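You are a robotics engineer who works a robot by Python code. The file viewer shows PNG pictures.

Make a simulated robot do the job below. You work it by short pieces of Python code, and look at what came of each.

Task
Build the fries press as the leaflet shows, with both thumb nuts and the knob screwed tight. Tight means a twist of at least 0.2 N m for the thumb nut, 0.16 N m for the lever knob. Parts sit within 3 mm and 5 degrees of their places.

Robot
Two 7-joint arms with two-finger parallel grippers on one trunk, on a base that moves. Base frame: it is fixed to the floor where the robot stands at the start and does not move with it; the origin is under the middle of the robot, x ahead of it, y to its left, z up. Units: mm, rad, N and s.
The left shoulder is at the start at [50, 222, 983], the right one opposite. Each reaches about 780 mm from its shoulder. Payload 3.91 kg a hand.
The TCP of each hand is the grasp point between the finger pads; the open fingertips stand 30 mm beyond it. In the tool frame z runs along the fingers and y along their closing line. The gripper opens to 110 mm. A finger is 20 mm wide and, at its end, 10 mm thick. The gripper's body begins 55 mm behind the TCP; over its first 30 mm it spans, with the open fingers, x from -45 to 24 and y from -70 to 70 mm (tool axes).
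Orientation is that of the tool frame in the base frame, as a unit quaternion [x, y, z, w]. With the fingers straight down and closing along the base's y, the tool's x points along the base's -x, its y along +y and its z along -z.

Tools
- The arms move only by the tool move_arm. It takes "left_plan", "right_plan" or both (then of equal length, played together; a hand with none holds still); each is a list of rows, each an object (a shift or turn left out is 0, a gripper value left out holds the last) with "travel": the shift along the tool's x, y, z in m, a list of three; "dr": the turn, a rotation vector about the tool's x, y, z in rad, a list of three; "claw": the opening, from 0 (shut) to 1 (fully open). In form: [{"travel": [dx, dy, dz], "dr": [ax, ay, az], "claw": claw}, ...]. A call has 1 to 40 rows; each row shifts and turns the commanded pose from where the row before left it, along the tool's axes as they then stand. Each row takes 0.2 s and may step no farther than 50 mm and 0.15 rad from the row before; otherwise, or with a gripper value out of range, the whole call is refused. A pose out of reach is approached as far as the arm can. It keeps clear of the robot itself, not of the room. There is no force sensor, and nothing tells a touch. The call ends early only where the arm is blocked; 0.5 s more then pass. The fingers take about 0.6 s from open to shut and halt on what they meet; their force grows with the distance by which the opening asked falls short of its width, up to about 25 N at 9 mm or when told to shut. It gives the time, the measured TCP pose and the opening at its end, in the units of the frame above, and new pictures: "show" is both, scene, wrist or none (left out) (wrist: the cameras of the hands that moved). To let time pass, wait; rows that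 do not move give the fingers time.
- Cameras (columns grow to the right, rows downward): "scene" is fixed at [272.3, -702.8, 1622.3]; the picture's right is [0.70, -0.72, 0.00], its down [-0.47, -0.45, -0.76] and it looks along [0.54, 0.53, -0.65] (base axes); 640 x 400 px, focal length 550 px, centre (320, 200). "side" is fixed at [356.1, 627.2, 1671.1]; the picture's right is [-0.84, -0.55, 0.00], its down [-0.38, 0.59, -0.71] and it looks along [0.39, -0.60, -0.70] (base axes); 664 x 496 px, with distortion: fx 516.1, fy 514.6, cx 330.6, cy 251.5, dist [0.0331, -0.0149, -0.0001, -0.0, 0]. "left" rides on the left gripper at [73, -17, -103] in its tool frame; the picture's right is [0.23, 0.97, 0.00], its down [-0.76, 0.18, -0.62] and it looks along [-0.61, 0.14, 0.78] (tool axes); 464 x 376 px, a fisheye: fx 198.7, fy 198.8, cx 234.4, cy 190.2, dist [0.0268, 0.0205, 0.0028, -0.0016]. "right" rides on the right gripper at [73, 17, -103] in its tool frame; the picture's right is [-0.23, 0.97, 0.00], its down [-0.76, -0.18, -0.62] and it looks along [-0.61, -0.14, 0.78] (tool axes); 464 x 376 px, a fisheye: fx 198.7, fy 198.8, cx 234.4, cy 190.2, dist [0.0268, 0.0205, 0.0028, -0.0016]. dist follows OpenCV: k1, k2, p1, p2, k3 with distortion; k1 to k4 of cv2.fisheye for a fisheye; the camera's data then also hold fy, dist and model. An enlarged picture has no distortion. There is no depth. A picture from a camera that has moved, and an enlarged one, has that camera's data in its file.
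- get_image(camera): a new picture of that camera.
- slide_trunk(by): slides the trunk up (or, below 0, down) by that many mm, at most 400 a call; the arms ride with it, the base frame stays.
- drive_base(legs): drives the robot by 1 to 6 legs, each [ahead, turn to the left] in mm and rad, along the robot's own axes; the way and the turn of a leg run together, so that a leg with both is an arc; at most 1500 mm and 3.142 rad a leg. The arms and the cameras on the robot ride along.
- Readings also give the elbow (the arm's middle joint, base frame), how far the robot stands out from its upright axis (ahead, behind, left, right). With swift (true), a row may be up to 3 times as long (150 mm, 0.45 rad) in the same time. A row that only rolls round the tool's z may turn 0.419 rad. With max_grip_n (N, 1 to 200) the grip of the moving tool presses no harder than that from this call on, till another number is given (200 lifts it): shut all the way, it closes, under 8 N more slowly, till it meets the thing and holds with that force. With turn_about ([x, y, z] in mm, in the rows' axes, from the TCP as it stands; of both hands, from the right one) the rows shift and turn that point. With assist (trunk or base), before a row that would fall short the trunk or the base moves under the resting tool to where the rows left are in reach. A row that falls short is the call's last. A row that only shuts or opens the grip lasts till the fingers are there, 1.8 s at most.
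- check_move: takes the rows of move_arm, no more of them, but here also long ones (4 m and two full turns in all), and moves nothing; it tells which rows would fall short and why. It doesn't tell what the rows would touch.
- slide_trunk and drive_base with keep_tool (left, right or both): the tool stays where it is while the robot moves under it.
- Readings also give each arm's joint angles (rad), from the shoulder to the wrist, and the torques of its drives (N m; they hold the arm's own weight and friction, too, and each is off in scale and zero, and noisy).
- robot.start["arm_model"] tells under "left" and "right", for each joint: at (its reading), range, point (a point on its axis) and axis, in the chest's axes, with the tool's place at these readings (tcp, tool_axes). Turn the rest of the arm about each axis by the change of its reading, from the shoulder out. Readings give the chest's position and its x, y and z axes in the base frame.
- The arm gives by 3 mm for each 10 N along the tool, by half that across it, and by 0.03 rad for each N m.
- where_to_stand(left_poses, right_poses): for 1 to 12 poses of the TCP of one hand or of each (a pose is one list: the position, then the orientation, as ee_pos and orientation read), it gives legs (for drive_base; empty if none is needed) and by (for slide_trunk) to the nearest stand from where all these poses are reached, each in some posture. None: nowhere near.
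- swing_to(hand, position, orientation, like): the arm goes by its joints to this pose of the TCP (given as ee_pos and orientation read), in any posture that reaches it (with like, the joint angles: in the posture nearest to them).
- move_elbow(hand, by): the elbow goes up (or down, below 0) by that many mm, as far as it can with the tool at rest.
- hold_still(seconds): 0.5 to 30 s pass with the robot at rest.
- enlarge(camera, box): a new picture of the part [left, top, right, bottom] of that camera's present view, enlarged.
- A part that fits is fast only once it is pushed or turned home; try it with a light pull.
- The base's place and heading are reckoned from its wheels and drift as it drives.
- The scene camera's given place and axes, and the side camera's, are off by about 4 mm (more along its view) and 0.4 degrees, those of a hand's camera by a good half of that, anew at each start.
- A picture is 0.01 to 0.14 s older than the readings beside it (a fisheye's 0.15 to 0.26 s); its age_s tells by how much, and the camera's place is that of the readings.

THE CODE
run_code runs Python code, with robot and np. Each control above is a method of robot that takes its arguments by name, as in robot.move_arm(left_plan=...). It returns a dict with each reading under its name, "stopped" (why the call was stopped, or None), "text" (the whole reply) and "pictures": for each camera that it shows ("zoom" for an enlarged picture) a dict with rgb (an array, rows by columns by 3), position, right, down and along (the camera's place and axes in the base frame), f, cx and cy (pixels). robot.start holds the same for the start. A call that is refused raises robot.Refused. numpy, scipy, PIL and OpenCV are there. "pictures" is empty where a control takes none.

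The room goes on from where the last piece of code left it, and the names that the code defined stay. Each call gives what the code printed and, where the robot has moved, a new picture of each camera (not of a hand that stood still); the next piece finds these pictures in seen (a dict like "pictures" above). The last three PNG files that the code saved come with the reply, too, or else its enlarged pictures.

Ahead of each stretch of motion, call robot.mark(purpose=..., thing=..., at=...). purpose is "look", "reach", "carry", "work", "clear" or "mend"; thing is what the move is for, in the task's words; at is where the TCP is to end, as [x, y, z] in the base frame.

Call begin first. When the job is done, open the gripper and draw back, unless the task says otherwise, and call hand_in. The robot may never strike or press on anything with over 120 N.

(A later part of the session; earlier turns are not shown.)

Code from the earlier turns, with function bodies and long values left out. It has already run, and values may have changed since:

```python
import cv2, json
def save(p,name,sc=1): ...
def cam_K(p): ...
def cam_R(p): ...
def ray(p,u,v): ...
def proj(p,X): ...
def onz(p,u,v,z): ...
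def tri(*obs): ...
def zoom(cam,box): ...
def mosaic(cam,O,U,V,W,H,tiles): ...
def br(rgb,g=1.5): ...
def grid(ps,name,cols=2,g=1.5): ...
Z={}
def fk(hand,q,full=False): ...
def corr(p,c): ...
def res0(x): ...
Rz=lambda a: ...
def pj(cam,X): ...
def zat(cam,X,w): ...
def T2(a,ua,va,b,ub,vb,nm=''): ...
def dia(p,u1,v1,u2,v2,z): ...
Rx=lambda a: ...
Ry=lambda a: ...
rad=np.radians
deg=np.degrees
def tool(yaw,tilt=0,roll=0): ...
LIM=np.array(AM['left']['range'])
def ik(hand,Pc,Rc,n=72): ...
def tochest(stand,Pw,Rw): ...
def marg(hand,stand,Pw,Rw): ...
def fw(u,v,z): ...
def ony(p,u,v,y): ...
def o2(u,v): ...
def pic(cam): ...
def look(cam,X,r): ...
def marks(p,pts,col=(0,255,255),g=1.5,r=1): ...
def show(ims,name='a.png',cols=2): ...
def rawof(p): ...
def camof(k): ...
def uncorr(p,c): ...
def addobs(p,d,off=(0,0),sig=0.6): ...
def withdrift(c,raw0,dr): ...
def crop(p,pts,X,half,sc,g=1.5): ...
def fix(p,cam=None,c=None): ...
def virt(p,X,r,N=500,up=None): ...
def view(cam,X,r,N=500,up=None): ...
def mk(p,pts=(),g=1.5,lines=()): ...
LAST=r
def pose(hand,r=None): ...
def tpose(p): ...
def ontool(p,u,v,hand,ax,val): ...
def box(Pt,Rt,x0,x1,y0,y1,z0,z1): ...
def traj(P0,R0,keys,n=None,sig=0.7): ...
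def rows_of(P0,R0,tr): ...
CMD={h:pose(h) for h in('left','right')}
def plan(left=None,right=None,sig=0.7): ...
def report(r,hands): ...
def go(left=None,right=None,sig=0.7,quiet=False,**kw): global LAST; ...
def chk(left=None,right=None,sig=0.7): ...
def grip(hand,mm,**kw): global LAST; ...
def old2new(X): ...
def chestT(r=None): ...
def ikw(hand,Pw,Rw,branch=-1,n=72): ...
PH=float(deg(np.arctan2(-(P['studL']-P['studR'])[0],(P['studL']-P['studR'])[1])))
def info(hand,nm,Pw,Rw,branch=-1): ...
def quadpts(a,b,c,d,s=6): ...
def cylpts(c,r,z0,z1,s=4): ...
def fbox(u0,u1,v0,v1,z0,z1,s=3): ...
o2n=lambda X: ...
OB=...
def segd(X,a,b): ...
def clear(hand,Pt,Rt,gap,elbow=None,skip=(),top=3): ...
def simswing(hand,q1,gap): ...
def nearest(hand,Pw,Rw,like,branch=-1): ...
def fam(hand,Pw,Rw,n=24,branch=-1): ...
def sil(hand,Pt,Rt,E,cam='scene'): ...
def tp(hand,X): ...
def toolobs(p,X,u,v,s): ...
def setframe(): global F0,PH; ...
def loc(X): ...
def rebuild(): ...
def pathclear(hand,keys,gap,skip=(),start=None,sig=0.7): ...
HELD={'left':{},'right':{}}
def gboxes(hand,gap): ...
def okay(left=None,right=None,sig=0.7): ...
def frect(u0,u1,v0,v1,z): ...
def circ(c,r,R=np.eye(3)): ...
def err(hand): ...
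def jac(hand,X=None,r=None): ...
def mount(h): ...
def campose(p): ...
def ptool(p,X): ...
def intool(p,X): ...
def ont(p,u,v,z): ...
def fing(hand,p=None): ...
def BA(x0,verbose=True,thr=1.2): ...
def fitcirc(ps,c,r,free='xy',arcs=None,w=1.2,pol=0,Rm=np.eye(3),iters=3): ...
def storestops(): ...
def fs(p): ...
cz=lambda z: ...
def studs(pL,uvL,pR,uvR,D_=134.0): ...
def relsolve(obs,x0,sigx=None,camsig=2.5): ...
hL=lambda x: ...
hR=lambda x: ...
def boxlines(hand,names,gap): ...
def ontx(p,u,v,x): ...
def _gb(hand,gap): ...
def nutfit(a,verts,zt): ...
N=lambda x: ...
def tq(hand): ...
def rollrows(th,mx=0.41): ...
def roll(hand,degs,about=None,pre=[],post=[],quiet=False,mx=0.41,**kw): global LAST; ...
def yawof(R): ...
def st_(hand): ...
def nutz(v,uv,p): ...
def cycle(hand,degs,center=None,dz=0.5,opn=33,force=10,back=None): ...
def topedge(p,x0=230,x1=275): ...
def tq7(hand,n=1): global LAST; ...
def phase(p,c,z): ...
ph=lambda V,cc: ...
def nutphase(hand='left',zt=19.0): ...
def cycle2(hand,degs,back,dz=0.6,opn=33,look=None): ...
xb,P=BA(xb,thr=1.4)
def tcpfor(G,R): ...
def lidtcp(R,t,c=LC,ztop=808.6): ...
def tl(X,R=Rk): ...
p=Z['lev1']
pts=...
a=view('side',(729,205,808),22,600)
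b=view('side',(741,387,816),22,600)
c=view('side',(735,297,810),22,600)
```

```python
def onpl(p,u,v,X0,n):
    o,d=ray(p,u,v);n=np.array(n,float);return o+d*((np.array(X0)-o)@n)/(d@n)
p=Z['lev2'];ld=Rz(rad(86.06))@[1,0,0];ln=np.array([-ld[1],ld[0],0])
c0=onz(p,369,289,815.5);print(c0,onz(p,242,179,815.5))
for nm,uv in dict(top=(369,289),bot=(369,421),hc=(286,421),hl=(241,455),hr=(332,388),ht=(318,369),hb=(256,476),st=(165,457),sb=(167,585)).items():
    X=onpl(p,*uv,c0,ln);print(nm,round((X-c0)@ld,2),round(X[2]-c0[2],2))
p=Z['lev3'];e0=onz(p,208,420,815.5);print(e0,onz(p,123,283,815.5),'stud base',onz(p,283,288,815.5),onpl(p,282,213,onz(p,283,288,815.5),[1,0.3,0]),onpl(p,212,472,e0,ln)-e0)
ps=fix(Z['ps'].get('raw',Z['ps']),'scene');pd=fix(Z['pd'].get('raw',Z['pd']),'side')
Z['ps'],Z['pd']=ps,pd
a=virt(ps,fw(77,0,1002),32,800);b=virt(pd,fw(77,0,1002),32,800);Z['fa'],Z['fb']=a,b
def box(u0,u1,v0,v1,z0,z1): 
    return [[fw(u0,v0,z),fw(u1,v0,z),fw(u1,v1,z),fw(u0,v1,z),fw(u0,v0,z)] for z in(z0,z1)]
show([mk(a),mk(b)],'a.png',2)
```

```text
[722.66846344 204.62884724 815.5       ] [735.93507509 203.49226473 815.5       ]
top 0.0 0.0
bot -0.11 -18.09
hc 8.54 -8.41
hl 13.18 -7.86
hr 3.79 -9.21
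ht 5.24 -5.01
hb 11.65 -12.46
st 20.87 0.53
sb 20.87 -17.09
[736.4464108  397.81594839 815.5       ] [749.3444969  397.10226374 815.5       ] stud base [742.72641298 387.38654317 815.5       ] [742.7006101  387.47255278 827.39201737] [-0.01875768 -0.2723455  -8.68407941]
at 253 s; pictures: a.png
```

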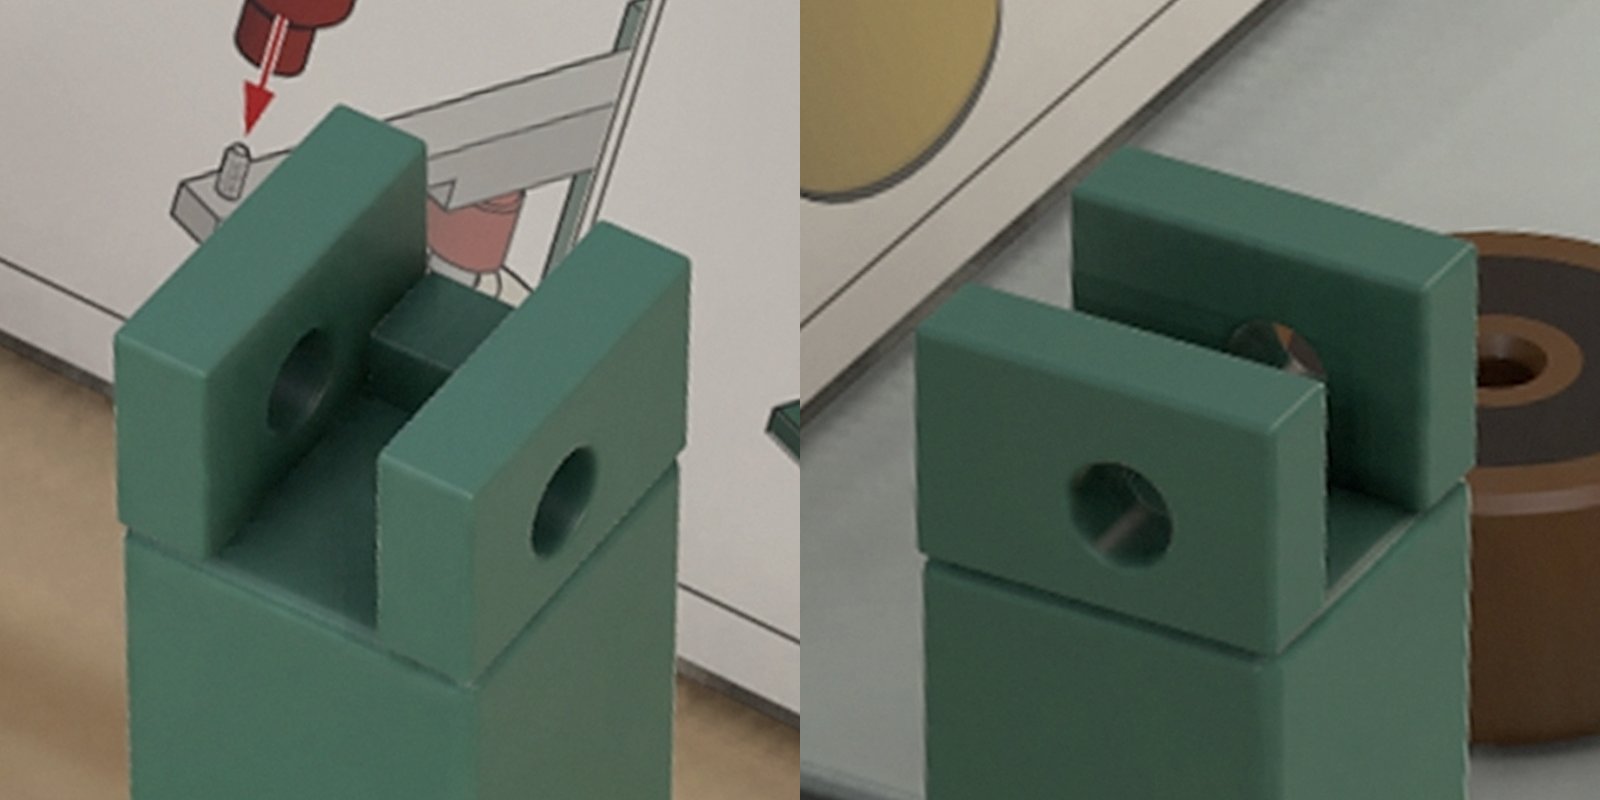

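```python
a,b=Z['fa'],Z['fb']
C={'LFo':((116,335),(474,432)),'LFi':((205,378),(524,382)),'LBo':((341,103),(119,325)),'LBi':((426,143),(165,283)),'RFi':((379,455),(626,292)),'RFo':((472,498),(676,243)),'RBi':((605,221),(272,188)),'RBo':((690,261),(318,146))}
for k,(s_,d_) in C.items():
    X,r=tri((a,*s_),(b,*d_));print(k,loc(X),r)
nv=fw(0,1,0)-fw(0,0,0)
for nm,pp,uv,v in [('holeR',a,(565,502),-17),('holeLi',a,(301,381),8),('holeL',b,(321,515),17),('stop tf',a,(370,338),8),('stop bf',a,(368,392),8),('stop tb',a,(430,272),8),('floor f',a,(210,560),8),('earb R',a,(472,682),-17),('RFo',a,(472,498),-17),('RBo',a,(690,261),-17),('LFo',b,(474,432),17),('LBo',b,(119,325),17),('earb L',b,(474,654),17),('hl',b,(269,500),17),('hr',b,(374,530),17),('ht',b,(315,460),17),('hb',b,(328,571),17)]:
    print(nm,loc(onpl(pp,*uv,fw(0,v,0),nv)))
```

```text
LFo [  61.2   16.7 1012.7] [0.3, 0.3]
LFi [  61.3    8.2 1012.6] [0.2, 0.2]
LBo [  93.5   16.5 1013. ] [0.3, 0.3]
LBi [  93.8    8.5 1012.5] [0.1, 0.1]
RFi [  61.2   -8.1 1012.7] [0.4, 0.4]
RFo [  61.3  -16.8 1012.7] [0.3, 0.3]
RBi [  93.7   -8.6 1012.7] [0.2, 0.2]
RBo [  93.9  -16.5 1012.4] [0.0, 0.0]
holeR [  74.9  -17.  1001.4]
holeLi [  74.7    8.  1001.7]
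holeL [  74.6   17.  1000.9]
stop tf [ 84.8   8.  998.4]
stop bf [ 84.5   8.  992.6]
stop tb [ 93.8   8.  998.7]
floor f [ 61.4   8.  992.6]
earb R [ 61.3 -17.  992.6]
RFo [  61.2  -17.  1013.2]
RBo [  93.2  -17.  1013.3]
LFo [  60.8   17.  1012.7]
LBo [  93.    17.  1013.1]
earb L [ 60.7  17.  992.2]
hl [  79.4   17.  1000.9]
hr [  69.8   17.  1001. ]
ht [  75.2   17.  1005.9]
hb [ 74.   17.  995.9]
at 253 s; pictures: none, as the robot has not moved
```

```python
print(LIM, CMD['right'][0], LAST['right_joint angles'],LAST['right_elbow'],LAST['left_joint angles'],LAST['left_elbow'])
for k,v in OB.items(): print(k,len(v),v.min(0).round(),v.max(0).round())
LH=np.array([729.3,204.1,0]);ld=Rz(rad(86.06))@[1,0,0]
G=LH+ld*80+[0,0,833]
print('pick',G);fam('left',G,tool(86.06),24,1)
print('place');fam('left',fw(3.7,0,1026),tool(PH+180),24,1)
print('alt pick');fam('left',G,tool(86.06-180),24,1)
print('alt place');fam('left',fw(3.7,0,1026),tool(PH),24,1)
```

```text
[[-1.15192  2.96706]
 [-0.40143  2.56563]
 [-2.56563  2.56563]
 [ 0.03491  2.51327]
 [-2.86234  2.86234]
 [-2.00713  2.00713]
 [-3.00197  3.00197]] [ 630. -615.  945.] [2.131, 1.393, -2.251, 2.11, -1.553, 1.417, -2.426] [355.4, -676.3, 1181.1] [1.841, -0.01, -1.714, 1.513, -1.295, 1.445, 0.925] [833.0, -105.3, 1231.0]
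table 4459 [ 650. -630.  800.] [1290.  478.  800.]
card 483 [ 566. -280.  802.] [863. -12. 802.]
press 3692 [ 981. -572.  801.] [1167. -141. 1066.]
pressfoot 924 [1019. -306.  802.] [1207. -148.  803.]
carrier 3744 [1070.    3.  799.] [1255.  437. 1064.]
fries 2774 [917.   3. 800.] [1005.   91.  914.]
redcup 817 [ 921. -260.  800.] [ 971. -210.  848.]
yelcup 874 [ 797. -561.  800.] [ 851. -507.  849.]
post 3688 [ 825. -410.  812.] [ 860. -374. 1014.]
deck 1944 [ 717. -476.  812.] [ 813. -296.  866.]
base 1535 [ 684. -488.  800.] [ 872. -286.  812.]
studs 460 [ 753. -461.  866.] [ 778. -311.  894.]
pin 834 [890. -66. 800.] [946. -11. 858.]
knob 377 [901. 133. 800.] [933. 165. 834.]
barrel 2048 [ 736. -415.  879.] [ 794. -357.  950.]
plate 724 [ 725. -468.  876.] [ 806. -304.  879.]
nutL 320 [ 756. -333.  879.] [ 783. -306.  896.]
nutR 320 [ 747. -467.  879.] [ 774. -440.  896.]
wall 608 [1262. -200.  800.] [1280.   60. 1250.]
rod 240 [ 759. -393.  949.] [ 771. -381.  982.]
lidon 1197 [ 733. -419.  945.] [ 798. -354.  966.]
pick [734.79694312 283.91092417 833.        ]
   [2.05 0.68 2.08 2.09 1.62 0.68 2.35] m0.42 [ 840.  135. 1247.]
   [1.81 0.57 2.09 2.09 1.72 0.91 2.38] m0.42 [ 863.   97. 1202.]
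   [1.59 0.47 2.06 2.09 1.82 1.14 2.44] m0.42 [ 873.   64. 1148.]
   [1.37 0.36 2.01 2.09 1.92 1.36 2.51] m0.42 [ 869.   37. 1091.]
   [1.15 0.28 1.94 2.09 2.04 1.57 2.6 ] m0.40 [ 850.   19. 1033.]
   [0.94 0.2  1.86 2.09 2.18 1.76 2.72] m0.24 [818.  11. 979.]
   [0.71 0.15 1.76 2.09 2.35 1.94 2.87] m0.07 [776.  13. 932.]
   [-0.61  0.33  1.16  2.09 -2.39  1.98 -1.94] m0.03 [481. 190. 923.]
   [-0.83  0.42  1.1   2.09 -2.21  1.8  -1.78] m0.20 [457. 227. 968.]
   [-1.05  0.53  1.06  2.09 -2.07  1.61 -1.66] m0.10 [ 447.  261. 1022.]
   [ 2.97  0.95  1.81  2.09 -0.27  0.09 -2.4 ] m0.00 [ 705.  248. 1308.]
   [2.62 0.88 1.95 2.09 1.22 0.23 2.5 ] m0.35 [ 758.  213. 1302.]
   [2.31 0.79 2.04 2.09 1.49 0.45 2.36] m0.42 [ 804.  174. 1281.]
   [-1.09  2.46 -1.06  2.09  1.62  0.68  2.35] m0.06 [ 840.  135. 1247.]
   [ 1.86  2.5  -2.09  2.09 -1.95  1.4  -1.56] m0.06 [ 452.  287. 1079.]
   [ 1.61  2.4  -2.06  2.09 -1.84  1.18 -1.49] m0.17 [ 470.  305. 1137.]
   [ 1.32  2.3  -2.    2.09 -1.74  0.96 -1.43] m0.27 [ 502.  313. 1191.]
   [ 0.99  2.22 -1.88  2.09 -1.64  0.73 -1.39] m0.35 [ 545.  311. 1238.]
   [ 0.62  2.17 -1.71  2.09 -1.52  0.5  -1.39] m0.40 [ 595.  299. 1275.]
   [ 0.22  2.16 -1.51  2.09 -1.3   0.27 -1.49] m0.41 [ 650.  278. 1299.]
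   [-0.17  2.19 -1.33  2.09 -0.27  0.09 -2.4 ] m0.38 [ 705.  248. 1308.]
   [-0.52  2.26 -1.19  2.09  1.22  0.23  2.5 ] m0.31 [ 758.  213. 1302.]
   [-0.83  2.35 -1.1   2.09  1.49  0.45  2.36] m0.21 [ 804.  174. 1281.]
place
   [ 2.44 -0.3  -2.36  1.48 -0.36  0.99  1.31] m0.10 [ 715. -141. 1359.]
   [ 1.48 -0.05 -1.26  1.48 -1.7   1.88  1.82] m0.13 [ 837. -119. 1132.]
   [ 1.64 -0.01 -1.45  1.48 -1.51  1.7   1.83] m0.31 [ 842. -110. 1179.]
   [ 1.82 -0.01 -1.65  1.48 -1.32  1.52  1.8 ] m0.40 [ 835. -106. 1226.]
   [ 1.99 -0.04 -1.84  1.48 -1.12  1.35  1.74] m0.37 [ 818. -107. 1270.]
   [ 2.15 -0.1  -2.02  1.48 -0.9   1.2   1.64] m0.30 [ 791. -114. 1309.]
   [ 2.3  -0.19 -2.2   1.48 -0.65  1.07  1.49] m0.22 [ 756. -126. 1339.]
alt pick
   [ 2.05  0.68  2.08  2.09  1.62  0.68 -0.79] m0.42 [ 840.  135. 1247.]
   [ 1.81  0.57  2.09  2.09  1.72  0.91 -0.76] m0.42 [ 863.   97. 1202.]
   [ 1.59  0.47  2.06  2.09  1.82  1.14 -0.71] m0.42 [ 873.   64. 1148.]
   [ 1.37  0.36  2.01  2.09  1.92  1.36 -0.63] m0.42 [ 869.   37. 1091.]
   [ 1.15  0.28  1.94  2.09  2.04  1.57 -0.54] m0.42 [ 850.   19. 1033.]
   [ 0.94  0.2   1.86  2.09  2.18  1.76 -0.42] m0.24 [818.  11. 979.]
   [ 0.71  0.15  1.76  2.09  2.35  1.94 -0.27] m0.07 [776.  13. 932.]
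   [-0.61  0.33  1.16  2.09 -2.39  1.98  1.2 ] m0.03 [481. 190. 923.]
   [-0.83  0.42  1.1   2.09 -2.21  1.8   1.36] m0.20 [457. 227. 968.]
   [-1.05  0.53  1.06  2.09 -2.07  1.61  1.48] m0.10 [ 447.  261. 1022.]
   [ 2.97  0.95  1.81  2.09 -0.27  0.09  0.74] m0.00 [ 705.  248. 1308.]
   [ 2.62  0.88  1.95  2.09  1.22  0.23 -0.64] m0.35 [ 758.  213. 1302.]
   [ 2.31  0.79  2.04  2.09  1.49  0.45 -0.78] m0.42 [ 804.  174. 1281.]
   [-1.09  2.46 -1.06  2.09  1.62  0.68 -0.79] m0.06 [ 840.  135. 1247.]
   [ 1.86  2.5  -2.09  2.09 -1.95  1.4   1.58] m0.06 [ 452.  287. 1079.]
   [ 1.61  2.4  -2.06  2.09 -1.84  1.18  1.65] m0.17 [ 470.  305. 1137.]
   [ 1.32  2.3  -2.    2.09 -1.74  0.96  1.71] m0.27 [ 502.  313. 1191.]
   [ 0.99  2.22 -1.88  2.09 -1.64  0.73  1.75] m0.35 [ 545.  311. 1238.]
   [ 0.62  2.17 -1.71  2.09 -1.52  0.5   1.75] m0.40 [ 595.  299. 1275.]
   [ 0.22  2.16 -1.51  2.09 -1.3   0.27  1.66] m0.41 [ 650.  278. 1299.]
   [-0.17  2.19 -1.33  2.09 -0.27  0.09  0.74] m0.38 [ 705.  248. 1308.]
   [-0.52  2.26 -1.19  2.09  1.22  0.23 -0.64] m0.31 [ 758.  213. 1302.]
   [-0.83  2.35 -1.1   2.09  1.49  0.45 -0.78] m0.21 [ 804.  174. 1281.]
alt place
   [ 2.44 -0.3  -2.36  1.48 -0.36  0.99 -1.83] m0.10 [ 715. -141. 1359.]
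   [ 1.48 -0.05 -1.26  1.48 -1.7   1.88 -1.32] m0.13 [ 837. -119. 1132.]
   [ 1.64 -0.01 -1.45  1.48 -1.51  1.7  -1.31] m0.31 [ 842. -110. 1179.]
   [ 1.82 -0.01 -1.65  1.48 -1.32  1.52 -1.34] m0.40 [ 835. -106. 1226.]
   [ 1.99 -0.04 -1.84  1.48 -1.12  1.35 -1.41] m0.37 [ 818. -107. 1270.]
   [ 2.15 -0.1  -2.02  1.48 -0.9   1.2  -1.51] m0.30 [ 791. -114. 1309.]
   [ 2.3  -0.19 -2.2   1.48 -0.65  1.07 -1.65] m0.22 [ 756. -126. 1339.]
at 253 s; pictures: none, as the robot has not moved
```

```python
def pinTCP(Rt,H,ax,up=2.0):
    "H: centre of head's underside; ax: unit vector from head toward tip. lowest pad corner on the axis, up mm behind the underside"
    cs_=[np.array([sx*10,0,30.]) for sx in(1,-1)];c=max(cs_,key=lambda c:(Rt@c)@ax)
    return H-ax*up-Rt@c
PINH=np.array([917.9,-38.5,840.])
for rl in (180,0):
  for tl in (25,35,45,55,65):
    for yw in (-20,0,20,35,50,65):
        Rt=tool(yw,tl,rl);Pt=pinTCP(Rt,PINH,np.array([0,0,-1.]))
        for br_ in (1,-1):
            Q,m,E=ikw('right',Pt,Rt,br_)
            if len(Q)==0: continue
            i=m.argmax()
            if m[i]>0.1: print(rl,tl,yw,br_,'m%.2f'%m[i],Q[i].round(2),E[i].round(),'n',len(Q),clear('right',Pt,Rt,30,E[i],skip=('pin','card'),top=2))
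```

```text
180 45 35 1 m0.12 [ 1.03 -0.29 -1.55  1.29 -2.6   0.94  0.71] [ 666. -381. 1010.] n 16 [(28.7, 'lidon', 'upper'), (29.0, 'fries', 'f-')]
180 45 35 -1 m0.12 [ 1.03 -0.29 -1.55  1.29  0.55 -0.94 -2.44] [ 666. -381. 1010.] n 18 [(28.7, 'lidon', 'upper'), (29.0, 'fries', 'f-')]
180 45 50 1 m0.16 [ 1.12 -0.24 -1.6   1.24 -2.24  0.75  0.33] [ 676. -400. 1030.] n 22 [(29.4, 'rod', 'fore'), (31.9, 'lidon', 'fore')]
180 45 50 -1 m0.16 [ 1.12 -0.24 -1.6   1.24  0.9  -0.75 -2.81] [ 676. -400. 1030.] n 17 [(29.4, 'rod', 'fore'), (31.9, 'lidon', 'fore')]
180 45 65 1 m0.16 [ 1.15 -0.24 -1.57  1.11 -1.81  0.71 -0.25] [ 679. -400. 1038.] n 21 [(24.7, 'rod', 'fore'), (32.0, 'lidon', 'fore')]
180 45 65 -1 m0.15 [ 1.01 -0.26 -1.38  1.11  1.16 -0.84  2.83] [ 665. -390. 1007.] n 21 [(18.4, 'lidon', 'fore'), (24.0, 'rod', 'fore')]
180 55 35 -1 m0.19 [ 0.92 -0.21 -1.54  1.38  0.28 -0.82 -2.34] [ 647. -397.  980.] n 22 [(25.2, 'lidon', 'fore'), (30.0, 'barrel', 'fore')]
180 55 50 1 m0.25 [ 1.03 -0.15 -1.58  1.32 -2.44  0.59  0.41] [ 660. -420. 1003.] n 24 [(10.3, 'lidon', 'fore'), (16.1, 'barrel', 'fore')]
180 55 50 -1 m0.25 [ 1.03 -0.15 -1.58  1.32  0.7  -0.59 -2.73] [ 660. -420. 1003.] n 21 [(10.3, 'lidon', 'fore'), (16.1, 'barrel', 'fore')]
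180 55 65 1 m0.24 [ 1.07 -0.16 -1.55  1.18 -1.79  0.54 -0.35] [ 666. -420. 1014.] n 26 [(5.0, 'lidon', 'fore'), (6.8, 'rod', 'fore')]
180 55 65 -1 m0.23 [ 0.97 -0.17 -1.42  1.18  1.25 -0.63  2.75] [ 654. -413.  993.] n 25 [(-1.0, 'lidon', 'fore'), (4.7, 'barrel', 'fore')]
180 65 20 1 m0.10 [ 0.45 -0.3  -1.28  1.37  2.76  0.86  0.81] [ 562. -334.  905.] n 9 [(29.5, 'fries', 'f-'), (42.0, 'table', 'f-')]
180 65 20 -1 m0.14 [ 0.73 -0.26 -1.55  1.37 -0.26 -0.95 -1.99] [ 615. -368.  943.] n 20 [(29.5, 'fries', 'f-'), (42.0, 'table', 'f-')]
180 65 35 -1 m0.25 [ 0.85 -0.15 -1.58  1.41 -0.01 -0.68 -2.14] [ 632. -410.  962.] n 23 [(29.3, 'lidon', 'fore'), (32.9, 'barrel', 'fore')]
180 65 50 1 m0.29 [ 0.76 -0.11 -1.37  1.35 -2.57  0.5   0.16] [ 614. -415.  943.] n 22 [(21.2, 'lidon', 'fore'), (21.2, 'nutL', 'fore')]
180 65 50 -1 m0.31 [ 0.92 -0.09 -1.56  1.35  0.48 -0.41 -2.65] [ 639. -431.  975.] n 25 [(3.6, 'lidon', 'fore'), (7.8, 'barrel', 'fore')]
180 65 65 1 m0.30 [ 1.02 -0.1  -1.59  1.19 -1.54  0.33 -0.62] [ 655. -434.  999.] n 28 [(-15.7, 'lidon', 'fore'), (-10.0, 'barrel', 'fore')]
180 65 65 -1 m0.30 [ 1.02 -0.1  -1.59  1.19  1.6  -0.33  2.52] [ 655. -434.  999.] n 27 [(-15.7, 'lidon', 'fore'), (-10.0, 'barrel', 'fore')]
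0 45 35 1 m0.12 [ 1.03 -0.29 -1.55  1.29 -2.6   0.94 -2.44] [ 666. -381. 1010.] n 16 [(28.7, 'lidon', 'upper'), (29.0, 'fries', 'f+')]
0 45 35 -1 m0.12 [ 1.03 -0.29 -1.55  1.29  0.55 -0.94  0.71] [ 666. -381. 1010.] n 18 [(28.7, 'lidon', 'upper'), (29.0, 'fries', 'f+')]
0 45 50 1 m0.16 [ 1.12 -0.24 -1.6   1.24 -2.24  0.75 -2.81] [ 676. -400. 1030.] n 17 [(29.4, 'rod', 'fore'), (31.9, 'lidon', 'fore')]
0 45 50 -1 m0.16 [ 1.12 -0.24 -1.6   1.24  0.9  -0.75  0.33] [ 676. -400. 1030.] n 22 [(29.4, 'rod', 'fore'), (31.9, 'lidon', 'fore')]
0 45 65 1 m0.15 [ 1.01 -0.26 -1.38  1.11 -1.98  0.84  2.83] [ 665. -390. 1007.] n 21 [(18.4, 'lidon', 'fore'), (24.0, 'rod', 'fore')]
0 45 65 -1 m0.16 [ 1.15 -0.24 -1.57  1.11  1.33 -0.71 -0.25] [ 679. -400. 1038.] n 21 [(24.7, 'rod', 'fore'), (32.0, 'lidon', 'fore')]
0 55 35 -1 m0.19 [ 0.92 -0.21 -1.54  1.38  0.28 -0.82  0.8 ] [ 647. -397.  980.] n 24 [(25.2, 'lidon', 'fore'), (30.0, 'barrel', 'fore')]
0 55 50 1 m0.25 [ 1.03 -0.15 -1.58  1.32 -2.44  0.59 -2.73] [ 660. -420. 1003.] n 19 [(10.3, 'lidon', 'fore'), (16.1, 'barrel', 'fore')]
0 55 50 -1 m0.25 [ 1.03 -0.15 -1.58  1.32  0.7  -0.59  0.41] [ 660. -420. 1003.] n 26 [(10.3, 'lidon', 'fore'), (16.1, 'barrel', 'fore')]
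0 55 65 1 m0.23 [ 0.97 -0.17 -1.42  1.18 -1.89  0.63  2.75] [ 654. -413.  993.] n 26 [(-1.0, 'lidon', 'fore'), (4.7, 'barrel', 'fore')]
0 55 65 -1 m0.24 [ 1.07 -0.16 -1.55  1.18  1.36 -0.54 -0.35] [ 666. -420. 1014.] n 25 [(5.0, 'lidon', 'fore'), (6.8, 'rod', 'fore')]
0 65 20 1 m0.10 [ 0.45 -0.3  -1.28  1.37  2.76  0.86 -2.33] [ 562. -334.  905.] n 9 [(12.8, 'table', 'cam'), (29.5, 'fries', 'f+')]
0 65 20 -1 m0.14 [ 0.73 -0.26 -1.55  1.37 -0.26 -0.95  1.15] [ 615. -368.  943.] n 20 [(12.8, 'table', 'cam'), (29.5, 'fries', 'f+')]
0 65 35 -1 m0.25 [ 0.85 -0.15 -1.58  1.41 -0.01 -0.68  1.  ] [ 632. -410.  962.] n 26 [(12.8, 'table', 'cam'), (29.3, 'lidon', 'fore')]
0 65 50 1 m0.23 [ 0.86 -0.09 -1.49  1.35 -2.62  0.44 -2.77] [ 631. -426.  964.] n 19 [(8.6, 'lidon', 'fore'), (12.2, 'barrel', 'fore')]
0 65 50 -1 m0.31 [ 0.92 -0.09 -1.56  1.35  0.48 -0.41  0.49] [ 639. -431.  975.] n 28 [(3.6, 'lidon', 'fore'), (7.8, 'barrel', 'fore')]
0 65 65 1 m0.30 [ 1.02 -0.1  -1.59  1.19 -1.54  0.33  2.52] [ 655. -434.  999.] n 28 [(-15.7, 'lidon', 'fore'), (-10.0, 'barrel', 'fore')]
0 65 65 -1 m0.30 [ 1.02 -0.1  -1.59  1.19  1.6  -0.33 -0.62] [ 655. -434.  999.] n 27 [(-15.7, 'lidon', 'fore'), (-10.0, 'barrel', 'fore')]
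at 253 s; pictures: none, as the robot has not moved
```

```python
U=fw(1,0,0)-fw(0,0,0);V=fw(0,1,0)-fw(0,0,0);ZZ=np.array([0,0,1.])
def boxcloud(u0,u1,v0,v1,z0,z1,s=3):
    g=np.stack(np.meshgrid(np.linspace(u0,u1,max(2,int((u1-u0)/s)+1)),np.linspace(v0,v1,max(2,int((v1-v0)/s)+1)),np.linspace(z0,z1,max(2,int((z1-z0)/s)+1))),-1).reshape(-1,3)
    return np.array([fw(*x) for x in g])
OB['capon']=np.array([fw(-.1+10.5*np.cos(t),-.8+10.5*np.sin(t),z) for t in np.linspace(0,6.28,24) for z in(975,984,992)])
LEVON=np.r_[boxcloud(-110,84,-6.7,6.7,1001,1010,4),boxcloud(-103,-97,-3,3,1010,1022)]
def insR(tl,beta,rl=180):
    "pick at tool(yaw,tl,rl), pin axis -z -> +v; beta=0: hand above the pin, beta>0: hand toward the robot (-u)"
    R0=tool(0,tl,rl)   # hand lies toward -x of the pin, axis -z
    side=ZZ*np.cos(rad(beta))-U*np.sin(rad(beta))
    M=np.stack([-side,np.cross(-V,-side),-V],1)
    return M@R0
HOLE=fw(74.8,-17,1001.2)
OB['levon']=LEVON
for rl in (180,0):
  for tl in (45,60,70,80,90):
    for be in (-30,0,20,40,60,80):
        Rt=insR(tl,be,rl);res=[]
        for out in (0,48):
            Pt=pinTCP(Rt,HOLE-V*out,V);Q,m,E=ikw('left',Pt,Rt,0)
            res.append((m.max(),Q[m.argmax()],E[m.argmax()],Pt) if len(Q) else None)
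        if all(r is not None for r in res): print(rl,tl,be,'m %.2f %.2f'%(res[0][0],res[1][0]),res[1][1].round(2),res[1][2].round(),clear('left',res[0][3],Rt,16,res[0][2],skip=('post',),top=2))
del OB['levon']
```

```text
180 90 0 m 0.30 0.07 [ 1.74 -0.33 -1.61  0.73 -1.4   1.63 -0.18] [ 783. -185. 1200.] [(11.3, 'levon', 'cap'), (50.1, 'capon', 'f+')]
180 90 20 m 0.30 0.11 [ 1.74 -0.29 -1.6   1.07 -1.74  1.62  0.1 ] [ 791. -176. 1201.] [(11.3, 'levon', 'cap'), (46.0, 'capon', 'F+')]
180 90 40 m 0.23 0.08 [ 1.61 -0.32 -1.56  1.25  0.93 -1.79 -2.89] [ 787. -185. 1165.] [(11.3, 'levon', 'F+'), (35.9, 'capon', 'F+')]
180 90 60 m 0.12 0.02 [ 1.4  -0.38 -1.57  1.32  0.39 -1.97 -2.92] [ 771. -196. 1108.] [(-1.7, 'levon', 'body'), (15.0, 'capon', 'body')]
0 90 0 m 0.30 0.07 [ 1.74 -0.33 -1.61  0.73  1.75 -1.63 -0.18] [ 783. -185. 1200.] [(11.3, 'levon', 'cap'), (50.1, 'capon', 'f-')]
0 90 20 m 0.30 0.11 [ 1.74 -0.29 -1.6   1.07  1.4  -1.62  0.1 ] [ 791. -176. 1201.] [(11.3, 'levon', 'cap'), (46.0, 'capon', 'F-')]
0 90 40 m 0.23 0.08 [ 1.61 -0.32 -1.56  1.25  0.93 -1.79  0.25] [ 787. -185. 1165.] [(11.3, 'levon', 'F-'), (35.9, 'capon', 'F-')]
0 90 60 m 0.12 0.02 [ 1.4  -0.38 -1.57  1.32  0.39 -1.97  0.22] [ 771. -196. 1108.] [(-1.7, 'levon', 'body'), (15.0, 'capon', 'body')]
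at 253 s; pictures: none, as the robot has not moved
```

```python
print(robot.start['text'][:1500])
c_save=chestT
for dz in (0,50,100):
    chestT=lambda r=None,dz=dz:(c_save(r)[0]+[0,0,dz],c_save(r)[1])
    for tl,yw in ((40,45),(45,35),(45,45),(50,35),(50,42),(55,35),(60,30)):
        Rt=tool(yw,tl,180);Pt=pinTCP(Rt,PINH,np.array([0,0,-1.]));Q,m,E=ikw('right',Pt,Rt,1)
        o=np.argsort(E[:,2]);s=''
        for i in o[::2]:
            cl=clear('right',Pt,Rt,30,E[i],skip=('pin','card','fries','table'),top=1)[0];s+=' z%d m%.2f q5 %.1f c%d|'%(E[i][2],m[i],Q[i][4],cl[0])
        print(dz,tl,yw,s)
chestT=c_save
p=fix(pic('scene'),'scene') 
Pm,Rm=pose('left');W=Pm-190*Rm[:,2];E=np.array(LAST['left_elbow']);c,Rc=chestT();sh=c+Rc@[50,222,0]
v=view('scene',(800,-220,1200),260,900)
def sph(p,X,r):
    d=X-p['position'];d/=np.linalg.norm(d);a=np.cross(d,[0,0,1]);a/=np.linalg.norm(a);b=np.cross(d,a);return [X+r*(np.cos(t)*a+np.sin(t)*b) for t in np.linspace(0,6.29,40)]
im=mk(v,[W,E],lines=[sph(v,W,48),sph(v,(W+E)/2,48),sph(v,E,58),sph(v,(E+sh)/2,58)])
show([im],'a.png',1)
```

```text
time: 0.0
left_ee_pos: [430.6, 176.6, 1054.9]
left_orientation: [0.0, 1.0, 0.0, 0.0]
left_finger_gap: 109.9
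left_joint angles: [2.107, 0.611, -1.47, 1.452, -1.148, 2.011, -2.182]
left_joint torques: [12.95, -1.46, 3.87, -1.84, 0.07, -0.14, 0.06]
left_elbow: [266.7, 378.6, 1117.5]
right_ee_pos: [301.4, -159.8, 1179.4]
right_orientation: [0.0, 1.0, 0.0, 0.0]
right_finger_gap: 109.9
right_joint angles: [2.806, 0.538, -1.944, 1.45, -0.562, 2.011, -2.199]
right_joint torques: [6.56, -1.05, 2.43, -2.84, 0.07, 0.14, 0.01]
right_elbow: [141.8, -355.4, 1229.3]
trunk travel left (down, up): [-225.0, 257.0]
robot x, y, heading: [-0.4, 1.0, -0.001]
stands out: [478.0, 293.0, 442.0, 431.0]
chest position: [0.3, 0.1, 982.5]
chest axes: [[1.0, 0.0, 0.0], [0.0, 1.0, 0.0], [0.0, 0.0, 1.0]]
0 40 45  z959 m0.02 q5 -2.7 c55| z974 m0.05 q5 -2.6 c40| z991 m0.08 q5 -2.5 c30| z1012 m0.10 q5 -2.4 c29| z1034 m0.10 q5 -2.3 c29| z1058 m0.10 q5 -2.2 c36| z1083 m0.08 q5 -2.1 c50| z1108 m0.05 q5 -2.0 c67| z1132 m0.01 q5 -1.9 c85|
0 45 35  z950 m0.03 q5 -2.8 c58| z967 m0.09 q5 -2.7 c41| z987 m0.11 q5 -2.7 c29| z1009 m0.12 q5 -2.6 c28| z1034 m0.11 q5 -2.5 c29| z1060 m0.10 q5 -2.5 c37| z1087 m0.07 q5 -2.4 c53| z1113 m0.04 q5 -2.4 c72|
0 45 45  z937 m0.02 q5 -2.8 c60| z948 m0.07 q5 -2.7 c51| z963 m0.11 q5 -2.6 c36| z982 m0.13 q5 -2.5 c26| z1003 m0.15 q5 -2.4 c24| z1027 m0.15 q5 -2.4 c23| z1052 m0.14 q5 -2.3 c28| z1078 m0.12 q5 -2.2 c41| z1104 m0.09 q5 -2.2 c58| z1130 m0.05 q5 -2.2 c76|
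0 50 35  z948 m0.01 q5 -2.9 c50| z967 m0.07 q5 -2.8 c35| z989 m0.13 q5 -2.7 c26| z1013 m0.16 q5 -2.7 c28| z1039 m0.14 q5 -2.6 c28| z1066 m0.12 q5 -2.6 c38| z1094 m0.08 q5 -2.6 c54| z1120 m0.04 q5 -2.6 c73|
0 50 42  z920 m0.00 q5 -2.9 c60| z930 m0.07 q5 -2.8 c53| z944 m0.13 q5 -2.7 c47| z961 m0.16 q5 -2.7 c31| z982 m0.18 q5 -2.6 c22| z1005 m0.19 q5 -2.6 c21| z1031 m0.18 q5 -2.5 c21| z1057 m0.16 q5 -2.5 c28| z1084 m0.13 q5 -2.5 c41| z1111 m0.09 q5 -2.5 c59| z1136 m0.04 q5 -2.5 c77|
0 55 35  z980 m0.01 q5 -2.9 c25| z1005 m0.04 q5 -2.8 c23| z1031 m0.06 q5 -2.8 c25| z1058 m0.08 q5 -2.8 c31| z1086 m0.08 q5 -2.8 c45| z1113 m0.06 q5 -2.8 c63| z1138 m0.00 q5 -2.8 c83|
0 60 30 
50 40 45  z996 m0.01 q5 -2.7 c74| z1008 m0.04 q5 -2.6 c64| z1022 m0.07 q5 -2.5 c59| z1039 m0.08 q5 -2.4 c54| z1059 m0.08 q5 -2.3 c53| z1079 m0.07 q5 -2.2 c58| z1101 m0.06 q5 -2.2 c69| z1123 m0.03 q5 -2.1 c82|
50 45 35  z993 m0.02 q5 -2.8 c70| z1008 m0.09 q5 -2.8 c60| z1026 m0.10 q5 -2.7 c57| z1046 m0.10 q5 -2.6 c53| z1068 m0.09 q5 -2.6 c55| z1091 m0.07 q5 -2.5 c64| z1114 m0.03 q5 -2.5 c78|
50 45 45  z976 m0.02 q5 -2.8 c82| z985 m0.07 q5 -2.7 c68| z998 m0.10 q5 -2.6 c57| z1013 m0.12 q5 -2.6 c50| z1031 m0.13 q5 -2.5 c47| z1051 m0.13 q5 -2.4 c45| z1073 m0.12 q5 -2.4 c49| z1096 m0.10 q5 -2.3 c59| z1119 m0.07 q5 -2.3 c72| z1141 m0.02 q5 -2.3 c87|
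50 50 35  z1007 m0.02 q5 -2.8 c53| z1027 m0.07 q5 -2.8 c51| z1049 m0.11 q5 -2.8 c48| z1072 m0.12 q5 -2.7 c52| z1096 m0.08 q5 -2.7 c62| z1120 m0.04 q5 -2.7 c76|
50 50 42  z965 m0.01 q5 -2.8 c79| z974 m0.07 q5 -2.8 c70| z987 m0.12 q5 -2.7 c57| z1002 m0.16 q5 -2.7 c48| z1021 m0.17 q5 -2.7 c44| z1042 m0.17 q5 -2.6 c42| z1065 m0.15 q5 -2.6 c43| z1088 m0.13 q5 -2.6 c51| z1112 m0.09 q5 -2.6 c64| z1135 m0.04 q5 -2.6 c79|
50 55 35 
50 60 30 
100 40 45  z1044 m0.00 q5 -2.7 c96| z1053 m0.02 q5 -2.6 c90| z1066 m0.04 q5 -2.5 c83| z1080 m0.05 q5 -2.4 c81| z1096 m0.04 q5 -2.3 c82| z1113 m0.03 q5 -2.2 c87| z1130 m0.00 q5 -2.2 c96|
100 45 35  z1038 m0.00 q5 -2.9 c92| z1051 m0.06 q5 -2.8 c87| z1066 m0.07 q5 -2.7 c82| z1083 m0.07 q5 -2.7 c80| z1102 m0.05 q5 -2.6 c84| z1121 m0.02 q5 -2.6 c92|
100 45 45  z1022 m0.00 q5 -2.8 c100| z1029 m0.04 q5 -2.7 c90| z1038 m0.07 q5 -2.6 c83| z1050 m0.09 q5 -2.6 c78| z1064 m0.10 q5 -2.5 c73| z1080 m0.10 q5 -2.4 c71| z1097 m0.08 q5 -2.4 c74| z1116 m0.06 q5 -2.4 c80| z1134 m0.03 q5 -2.3 c89|
100 50 35  z1067 m0.01 q5 -2.9 c75| z1085 m0.03 q5 -2.8 c75| z1104 m0.05 q5 -2.8 c79| z1123 m0.03 q5 -2.8 c88|
100 50 42  z1011 m0.02 q5 -2.8 c98| z1018 m0.06 q5 -2.8 c89| z1027 m0.11 q5 -2.8 c80| z1039 m0.13 q5 -2.7 c73| z1054 m0.14 q5 -2.7 c70| z1071 m0.13 q5 -2.7 c66| z1089 m0.12 q5 -2.7 c67| z1108 m0.09 q5 -2.7 c73| z1127 m0.06 q5 -2.7 c81| z1146 m0.01 q5 -2.7 c92|
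100 55 35 
100 60 30
at 253 s; pictures: a.png
```

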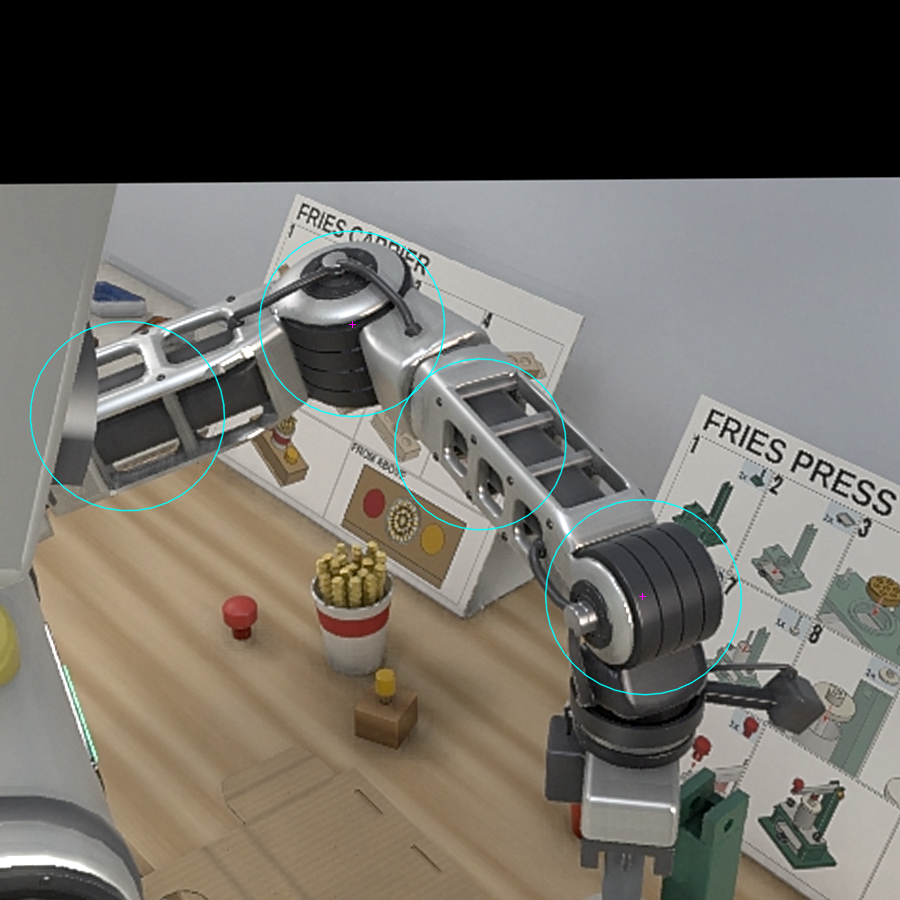

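```python
a=view('scene',P['pin']-[0,0,16],30,700);b=view('side',P['pin']-[0,0,16],30,700)
c=view('scene',P['knob']-[0,0,16],30,700);d=view('side',P['knob']-[0,0,16],30,700)
Z['pin_s'],Z['pin_d'],Z['kn_s'],Z['kn_d']=a,b,c,d
L1=[circ(P['pin'],8),circ(P['pin']-[0,0,16.5],8)];L2=[circ(P['knob'],16),circ(P['knob']-[0,0,33.8],8.5)]
show([mk(a,lines=L1),mk(b,lines=L1),mk(c,lines=L2),mk(d,lines=L2)],'a.png',2)
```

```text
at 253 s; pictures: a.png
```

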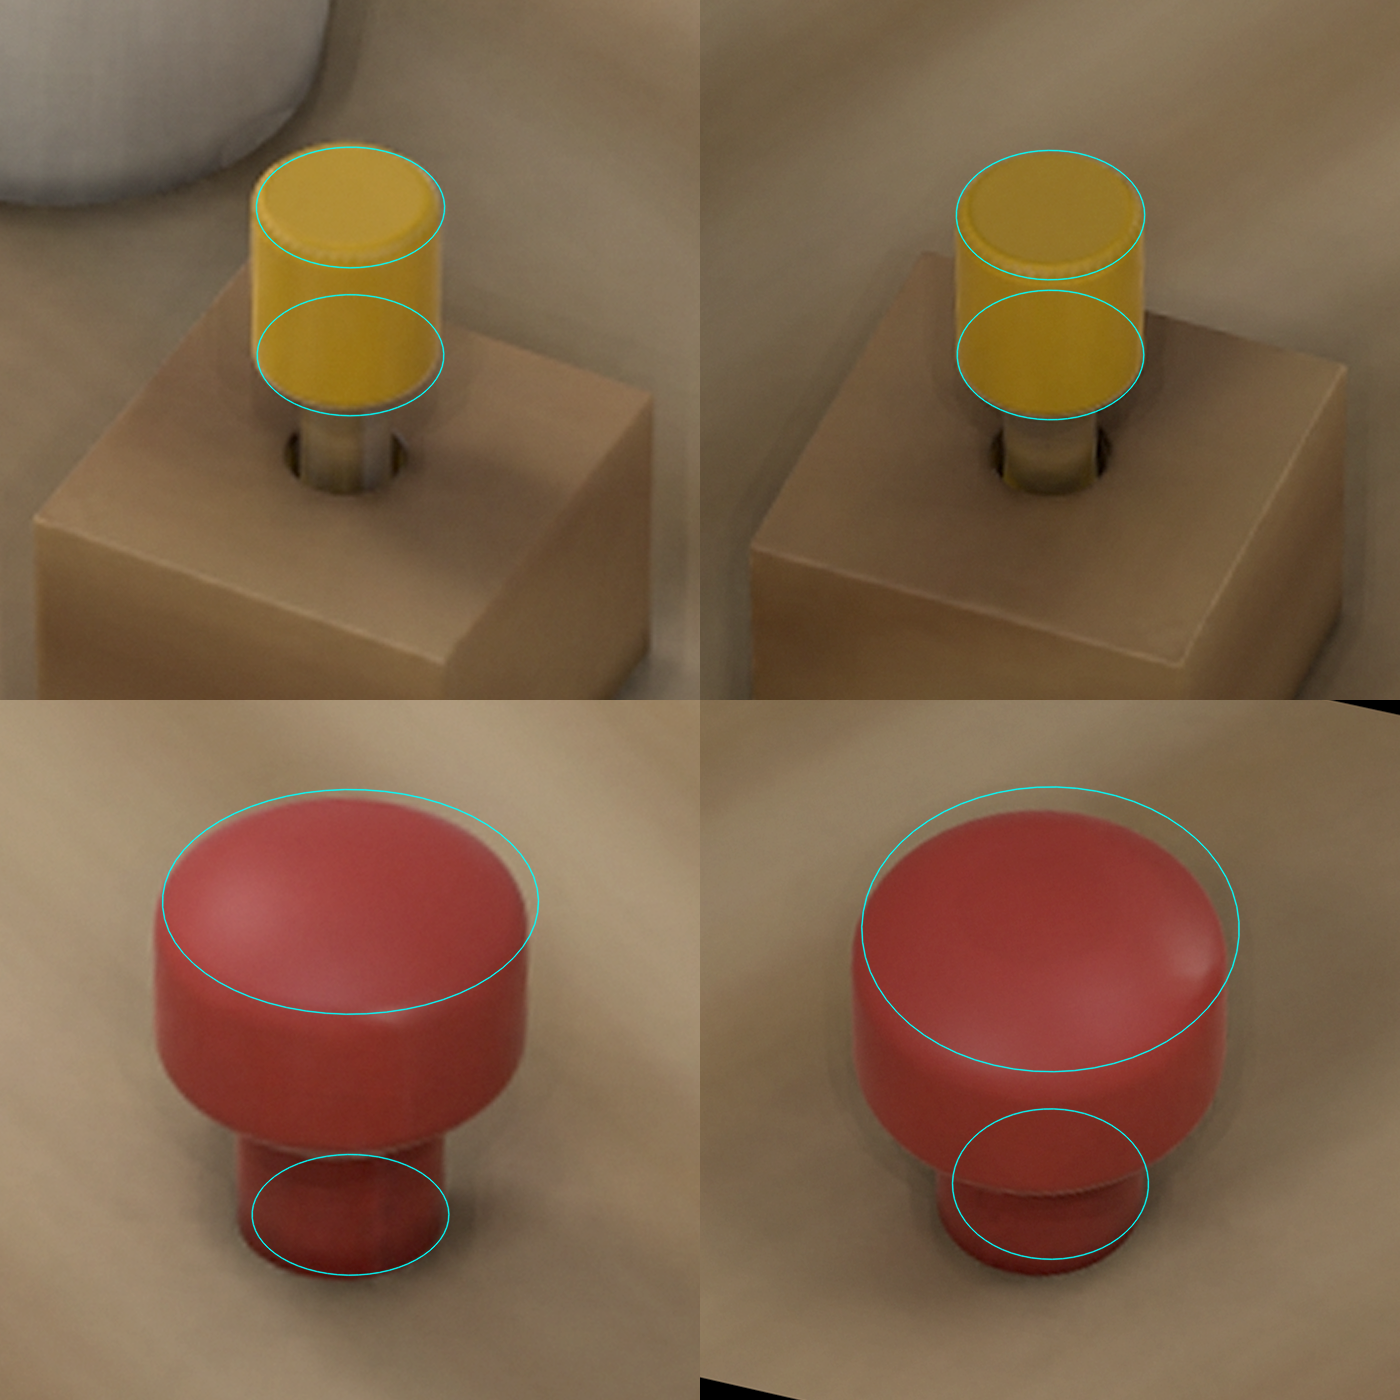

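```python
def seg2(a,b,c,d):
    X=a+np.linspace(0,1,25)[:,None]*(b-a);return segd(X,c,d).min()
def sim(left=None,right=None,sig=0.7,gaps={'left':40,'right':40},skip=(),every=2):
    pl,trs=plan(left,right,sig);n=len(next(iter(trs.values())));c,Rc=chestT()
    qp={h:np.array(LAST[h+'_joint angles']) for h in('left','right')};print(n,'rows')
    for i in range(n):
        s='%2d '%i;caps={}
        for h in('left','right'):
            Pk,Rk=(trs[h][i][:2] if h in trs else CMD[h]);Q,m,E=ikw(h,Pk,Rk,1)
            if not len(Q): s+=h+' NO IK ';continue
            j=(np.minimum(m,0.35)*3-np.abs(Q-qp[h]).max(1)).argmax();jump=np.abs(Q[j]-qp[h]).max();qp[h]=Q[j];W=Pk-190*Rk[:,2];sh=c+Rc@[50,222*(1 if h=='left' else -1),0]
            cam=Pk+Rk@[80,18*(1 if h=='right' else -1),-112]
            caps[h]=[(Pk+30*Rk[:,2],Pk-55*Rk[:,2],35),(Pk-75*Rk[:,2],W,58),(cam,Pk-120*Rk[:,2],28),(W,E[j],48),(E[j],sh,58)]
            if h in trs:
                cl=clear(h,Pk,Rk,gaps[h],E[j],skip,top=1)[0]
                s+='%s %s m%.2f j%.2f q7 %.1f q5 %.1f E%s %s | '%(h[0],Pk.round().astype(int).tolist(),m[j],jump,Q[j][6],Q[j][4],E[j].round().astype(int).tolist(),cl)
        if len(caps)==2: s+='arms %d'%min(seg2(a,b,c_,d)-r1-r2 for a,b,r1 in caps['left'] for c_,d,r2 in caps['right'])
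        if i%every==0 or i==n-1: print(s)
HELD['left']={}
Pc,Rc_=CMD['left'];G=LH+ld*80+[0,0,833];RL=tool(86.06)
RP=tool(45,45,180);PP=pinTCP(RP,np.array([917.8,-38.4,840.3]),-ZZ,2.0);print(PP)
kl=[(Pc+[0,0,45],None,30),((845,-215,1050),tool(115),46),((872,20,1005),tool(104),46),((815,215,950),tool(93),46),(G+[0,0,50],RL,40)]
kr=[(CMD['right'][0]+[0,0,70],tool(-30),22),((690,-570,1085),tool(-60),40),((790,-400,1095),tool(-100+180,15,180),44),((870,-210,1040),tool(55,35,180),44),(PP-RP[:,2]*45+[0,0,15],RP,40,36)]
sim(kl,kr)
```

```text
[907.8        -48.4        870.58427125]
25 rows
 0 l [763, -384, 1012] m0.39 j0.02 q7 0.9 q5 -1.3 E[833, -106, 1234] (9.5, 'capon', 'f-') | r [630, -615, 950] m0.40 j0.08 q7 -2.4 q5 -1.6 E[350, -676, 1176] (119.7, 'table', 'f+') | arms 150
 2 l [767, -375, 1042] m0.42 j0.04 q7 0.9 q5 -1.2 E[831, -94, 1255] (20.4, 'capon', 'f+') | r [630, -615, 985] m0.29 j0.12 q7 -2.4 q5 -1.5 E[348, -674, 1190] (242.7, 'capon', 'wrist') | arms 160
 4 l [794, -320, 1052] m0.61 j0.10 q7 0.8 q5 -1.1 E[839, -38, 1282] (44.3, 'capon', 'f+') | r [640, -607, 1025] m0.39 j0.11 q7 -2.2 q5 -1.4 E[360, -674, 1204] (253.3, 'capon', 'wrist') | arms 209
 6 l [827, -252, 1050] m0.60 j0.10 q7 0.6 q5 -1.1 E[836, 30, 1303] (102.2, 'post', 'f+') | r [669, -586, 1060] m0.40 j0.15 q7 -1.9 q5 -1.3 E[393, -670, 1234] (250.5, 'capon', 'wrist') | arms 240
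 8 l [848, -180, 1043] m0.39 j0.11 q7 0.4 q5 -1.1 E[818, 94, 1317] (163.9, 'post', 'cam') | r [701, -551, 1085] m0.38 j0.15 q7 -1.6 q5 -1.1 E[430, -654, 1278] (239.5, 'post', 'wrist') | arms 251
10 l [858, -106, 1029] m0.37 j0.18 q7 0.2 q5 -1.2 E[810, 174, 1270] (244.8, 'fries', 'wrist') | r [736, -492, 1090] m0.36 j0.14 q7 -1.3 q5 -0.9 E[473, -630, 1308] (101.8, 'post', 'f+') | arms 250
12 l [866, -31, 1015] m0.29 j0.14 q7 0.0 q5 -1.3 E[771, 240, 1233] (85.3, 'fries', 'f-') | r [771, -432, 1093] m0.35 j0.13 q7 -1.1 q5 -0.8 E[512, -597, 1332] (57.5, 'post', 'f+') | arms 256
14 l [864, 43, 998] m0.26 j1.39 q7 -0.2 q5 -1.5 E[719, 290, 1150] (58.6, 'fries', 'f-') | r [805, -364, 1084] m0.41 j0.17 q7 -0.8 q5 -0.7 E[550, -573, 1332] (39.1, 'post', 'f+') | arms 267
16 l [845, 114, 979] m0.16 j0.29 q7 -0.6 q5 -1.6 E[648, 310, 1091] (70.3, 'fries', 'f-') | r [837, -288, 1063] m0.38 j0.16 q7 -0.6 q5 -0.7 E[588, -532, 1337] (77.7, 'post', 'F+') | arms 256
18 l [823, 183, 958] m0.13 j0.19 q7 -0.9 q5 -1.7 E[578, 312, 1065] (107.9, 'knob', 'f-') | r [866, -215, 1037] m0.37 j0.16 q7 -0.3 q5 -0.7 E[624, -482, 1331] (102.3, 'post', 'dark') | arms 249
20 l [790, 235, 930] m0.15 j0.16 q7 -1.3 q5 -1.8 E[519, 297, 1042] (99.6, 'table', 'f+') | r [876, -153, 990] m0.23 j0.19 q7 0.1 q5 -0.9 E[652, -415, 1318] (126.0, 'redcup', 'f+') | arms 235
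22 l [751, 270, 896] m0.14 j0.14 q7 -1.5 q5 -2.0 E[469, 273, 1024] (66.2, 'table', 'f+') | r [882, -96, 940] m0.32 j0.28 q7 0.7 q5 -2.1 E[693, -457, 1131] (70.0, 'pin', 'f-') | arms 199
24 l [735, 284, 883] m0.15 j0.02 q7 -1.7 q5 -2.0 E[453, 260, 1016] (53.0, 'table', 'f+') | r [885, -71, 917] m0.25 j0.03 q7 0.7 q5 -2.3 E[691, -435, 1089] (42.9, 'pin', 'f+') | arms 188
at 253 s; pictures: none, as the robot has not moved
```

```python
def ikw(hand,Pw,Rw,branch=1,n=72):
    c,Rc=chestT();Q,m,E=ik(hand,Rc.T@(np.array(Pw,float)-c),Rc.T@Rw,n)
    k=(Q[:,5]*branch>0) if branch else np.ones(len(Q),bool)
    return Q[k],m[k],E[k]@Rc.T+c
kl=[(Pc+[0,0,45],None,30),((845,-215,1050),tool(115),46),((880,20,1005),tool(104),46),((825,215,950),tool(93),46),(G+[0,0,45],RL,40,40)]
kr=[(CMD['right'][0]+[0,0,70],tool(-30),22),((690,-570,1085),tool(-60),40),((790,-400,1100),tool(80,15,180),44),((870,-210,1040),tool(55,35,180),44),(PP-RP[:,2]*40+[0,0,10],RP,40,36)]
sim(kl,kr,every=3)
print(okay(kl,kr))
```

```text
25 rows
 0 l [763, -384, 1013] m0.39 j0.02 q7 0.9 q5 -1.3 E[833, -106, 1234] (9.5, 'capon', 'f-') | r [630, -615, 950] m0.40 j0.08 q7 -2.4 q5 -1.6 E[350, -676, 1176] (119.9, 'table', 'f+') | arms 150
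 3 l [779, -351, 1051] m0.51 j0.08 q7 0.8 q5 -1.2 E[835, -69, 1270] (28.8, 'capon', 'f+') | r [632, -613, 1007] m0.29 j0.07 q7 -2.3 q5 -1.4 E[350, -673, 1198] (251.1, 'capon', 'wrist') | arms 185
 6 l [828, -248, 1050] m0.59 j0.11 q7 0.6 q5 -1.1 E[835, 33, 1304] (105.2, 'post', 'f+') | r [670, -585, 1061] m0.40 j0.15 q7 -1.9 q5 -1.3 E[395, -670, 1235] (250.4, 'capon', 'wrist') | arms 242
 9 l [856, -138, 1035] m0.34 j0.13 q7 0.3 q5 -1.1 E[811, 135, 1305] (241.6, 'post', 'wrist') | r [720, -519, 1089] m0.38 j0.15 q7 -1.5 q5 -1.0 E[453, -642, 1294] (123.5, 'capon', 'f+') | arms 254
12 l [873, -26, 1014] m0.32 j0.18 q7 -0.0 q5 -1.4 E[773, 245, 1212] (79.8, 'fries', 'f-') | r [773, -428, 1097] m0.36 j0.12 q7 -1.1 q5 -0.8 E[514, -596, 1333] (60.1, 'post', 'f+') | arms 262
15 l [862, 84, 987] m0.27 j0.17 q7 -0.4 q5 -1.5 E[678, 307, 1177] (53.2, 'fries', 'f-') | r [823, -321, 1075] m0.40 j0.16 q7 -0.7 q5 -0.7 E[571, -552, 1336] (55.2, 'post', 'f+') | arms 266
18 l [830, 190, 956] m0.31 j0.17 q7 -0.9 q5 -1.5 E[582, 318, 1219] (104.2, 'knob', 'f-') | r [867, -210, 1034] m0.38 j0.17 q7 -0.2 q5 -0.8 E[628, -480, 1328] (104.9, 'post', 'dark') | arms 250
21 l [772, 255, 908] m0.29 j0.10 q7 -1.3 q5 -1.5 E[527, 308, 1241] (77.9, 'table', 'f-') | r [881, -121, 958] m0.36 j0.45 q7 0.7 q5 -1.9 E[689, -468, 1188] (97.0, 'pin', 'f-') | arms 215
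24 l [735, 284, 878] m0.23 j0.02 q7 -1.5 q5 -1.5 E[514, 301, 1253] (48.0, 'table', 'f+') | r [888, -68, 909] m0.24 j0.03 q7 0.7 q5 -2.3 E[691, -431, 1082] (34.9, 'pin', 'f+') | arms 192
25 rows: every row is in reach
True
at 253 s; pictures: scene, side
```

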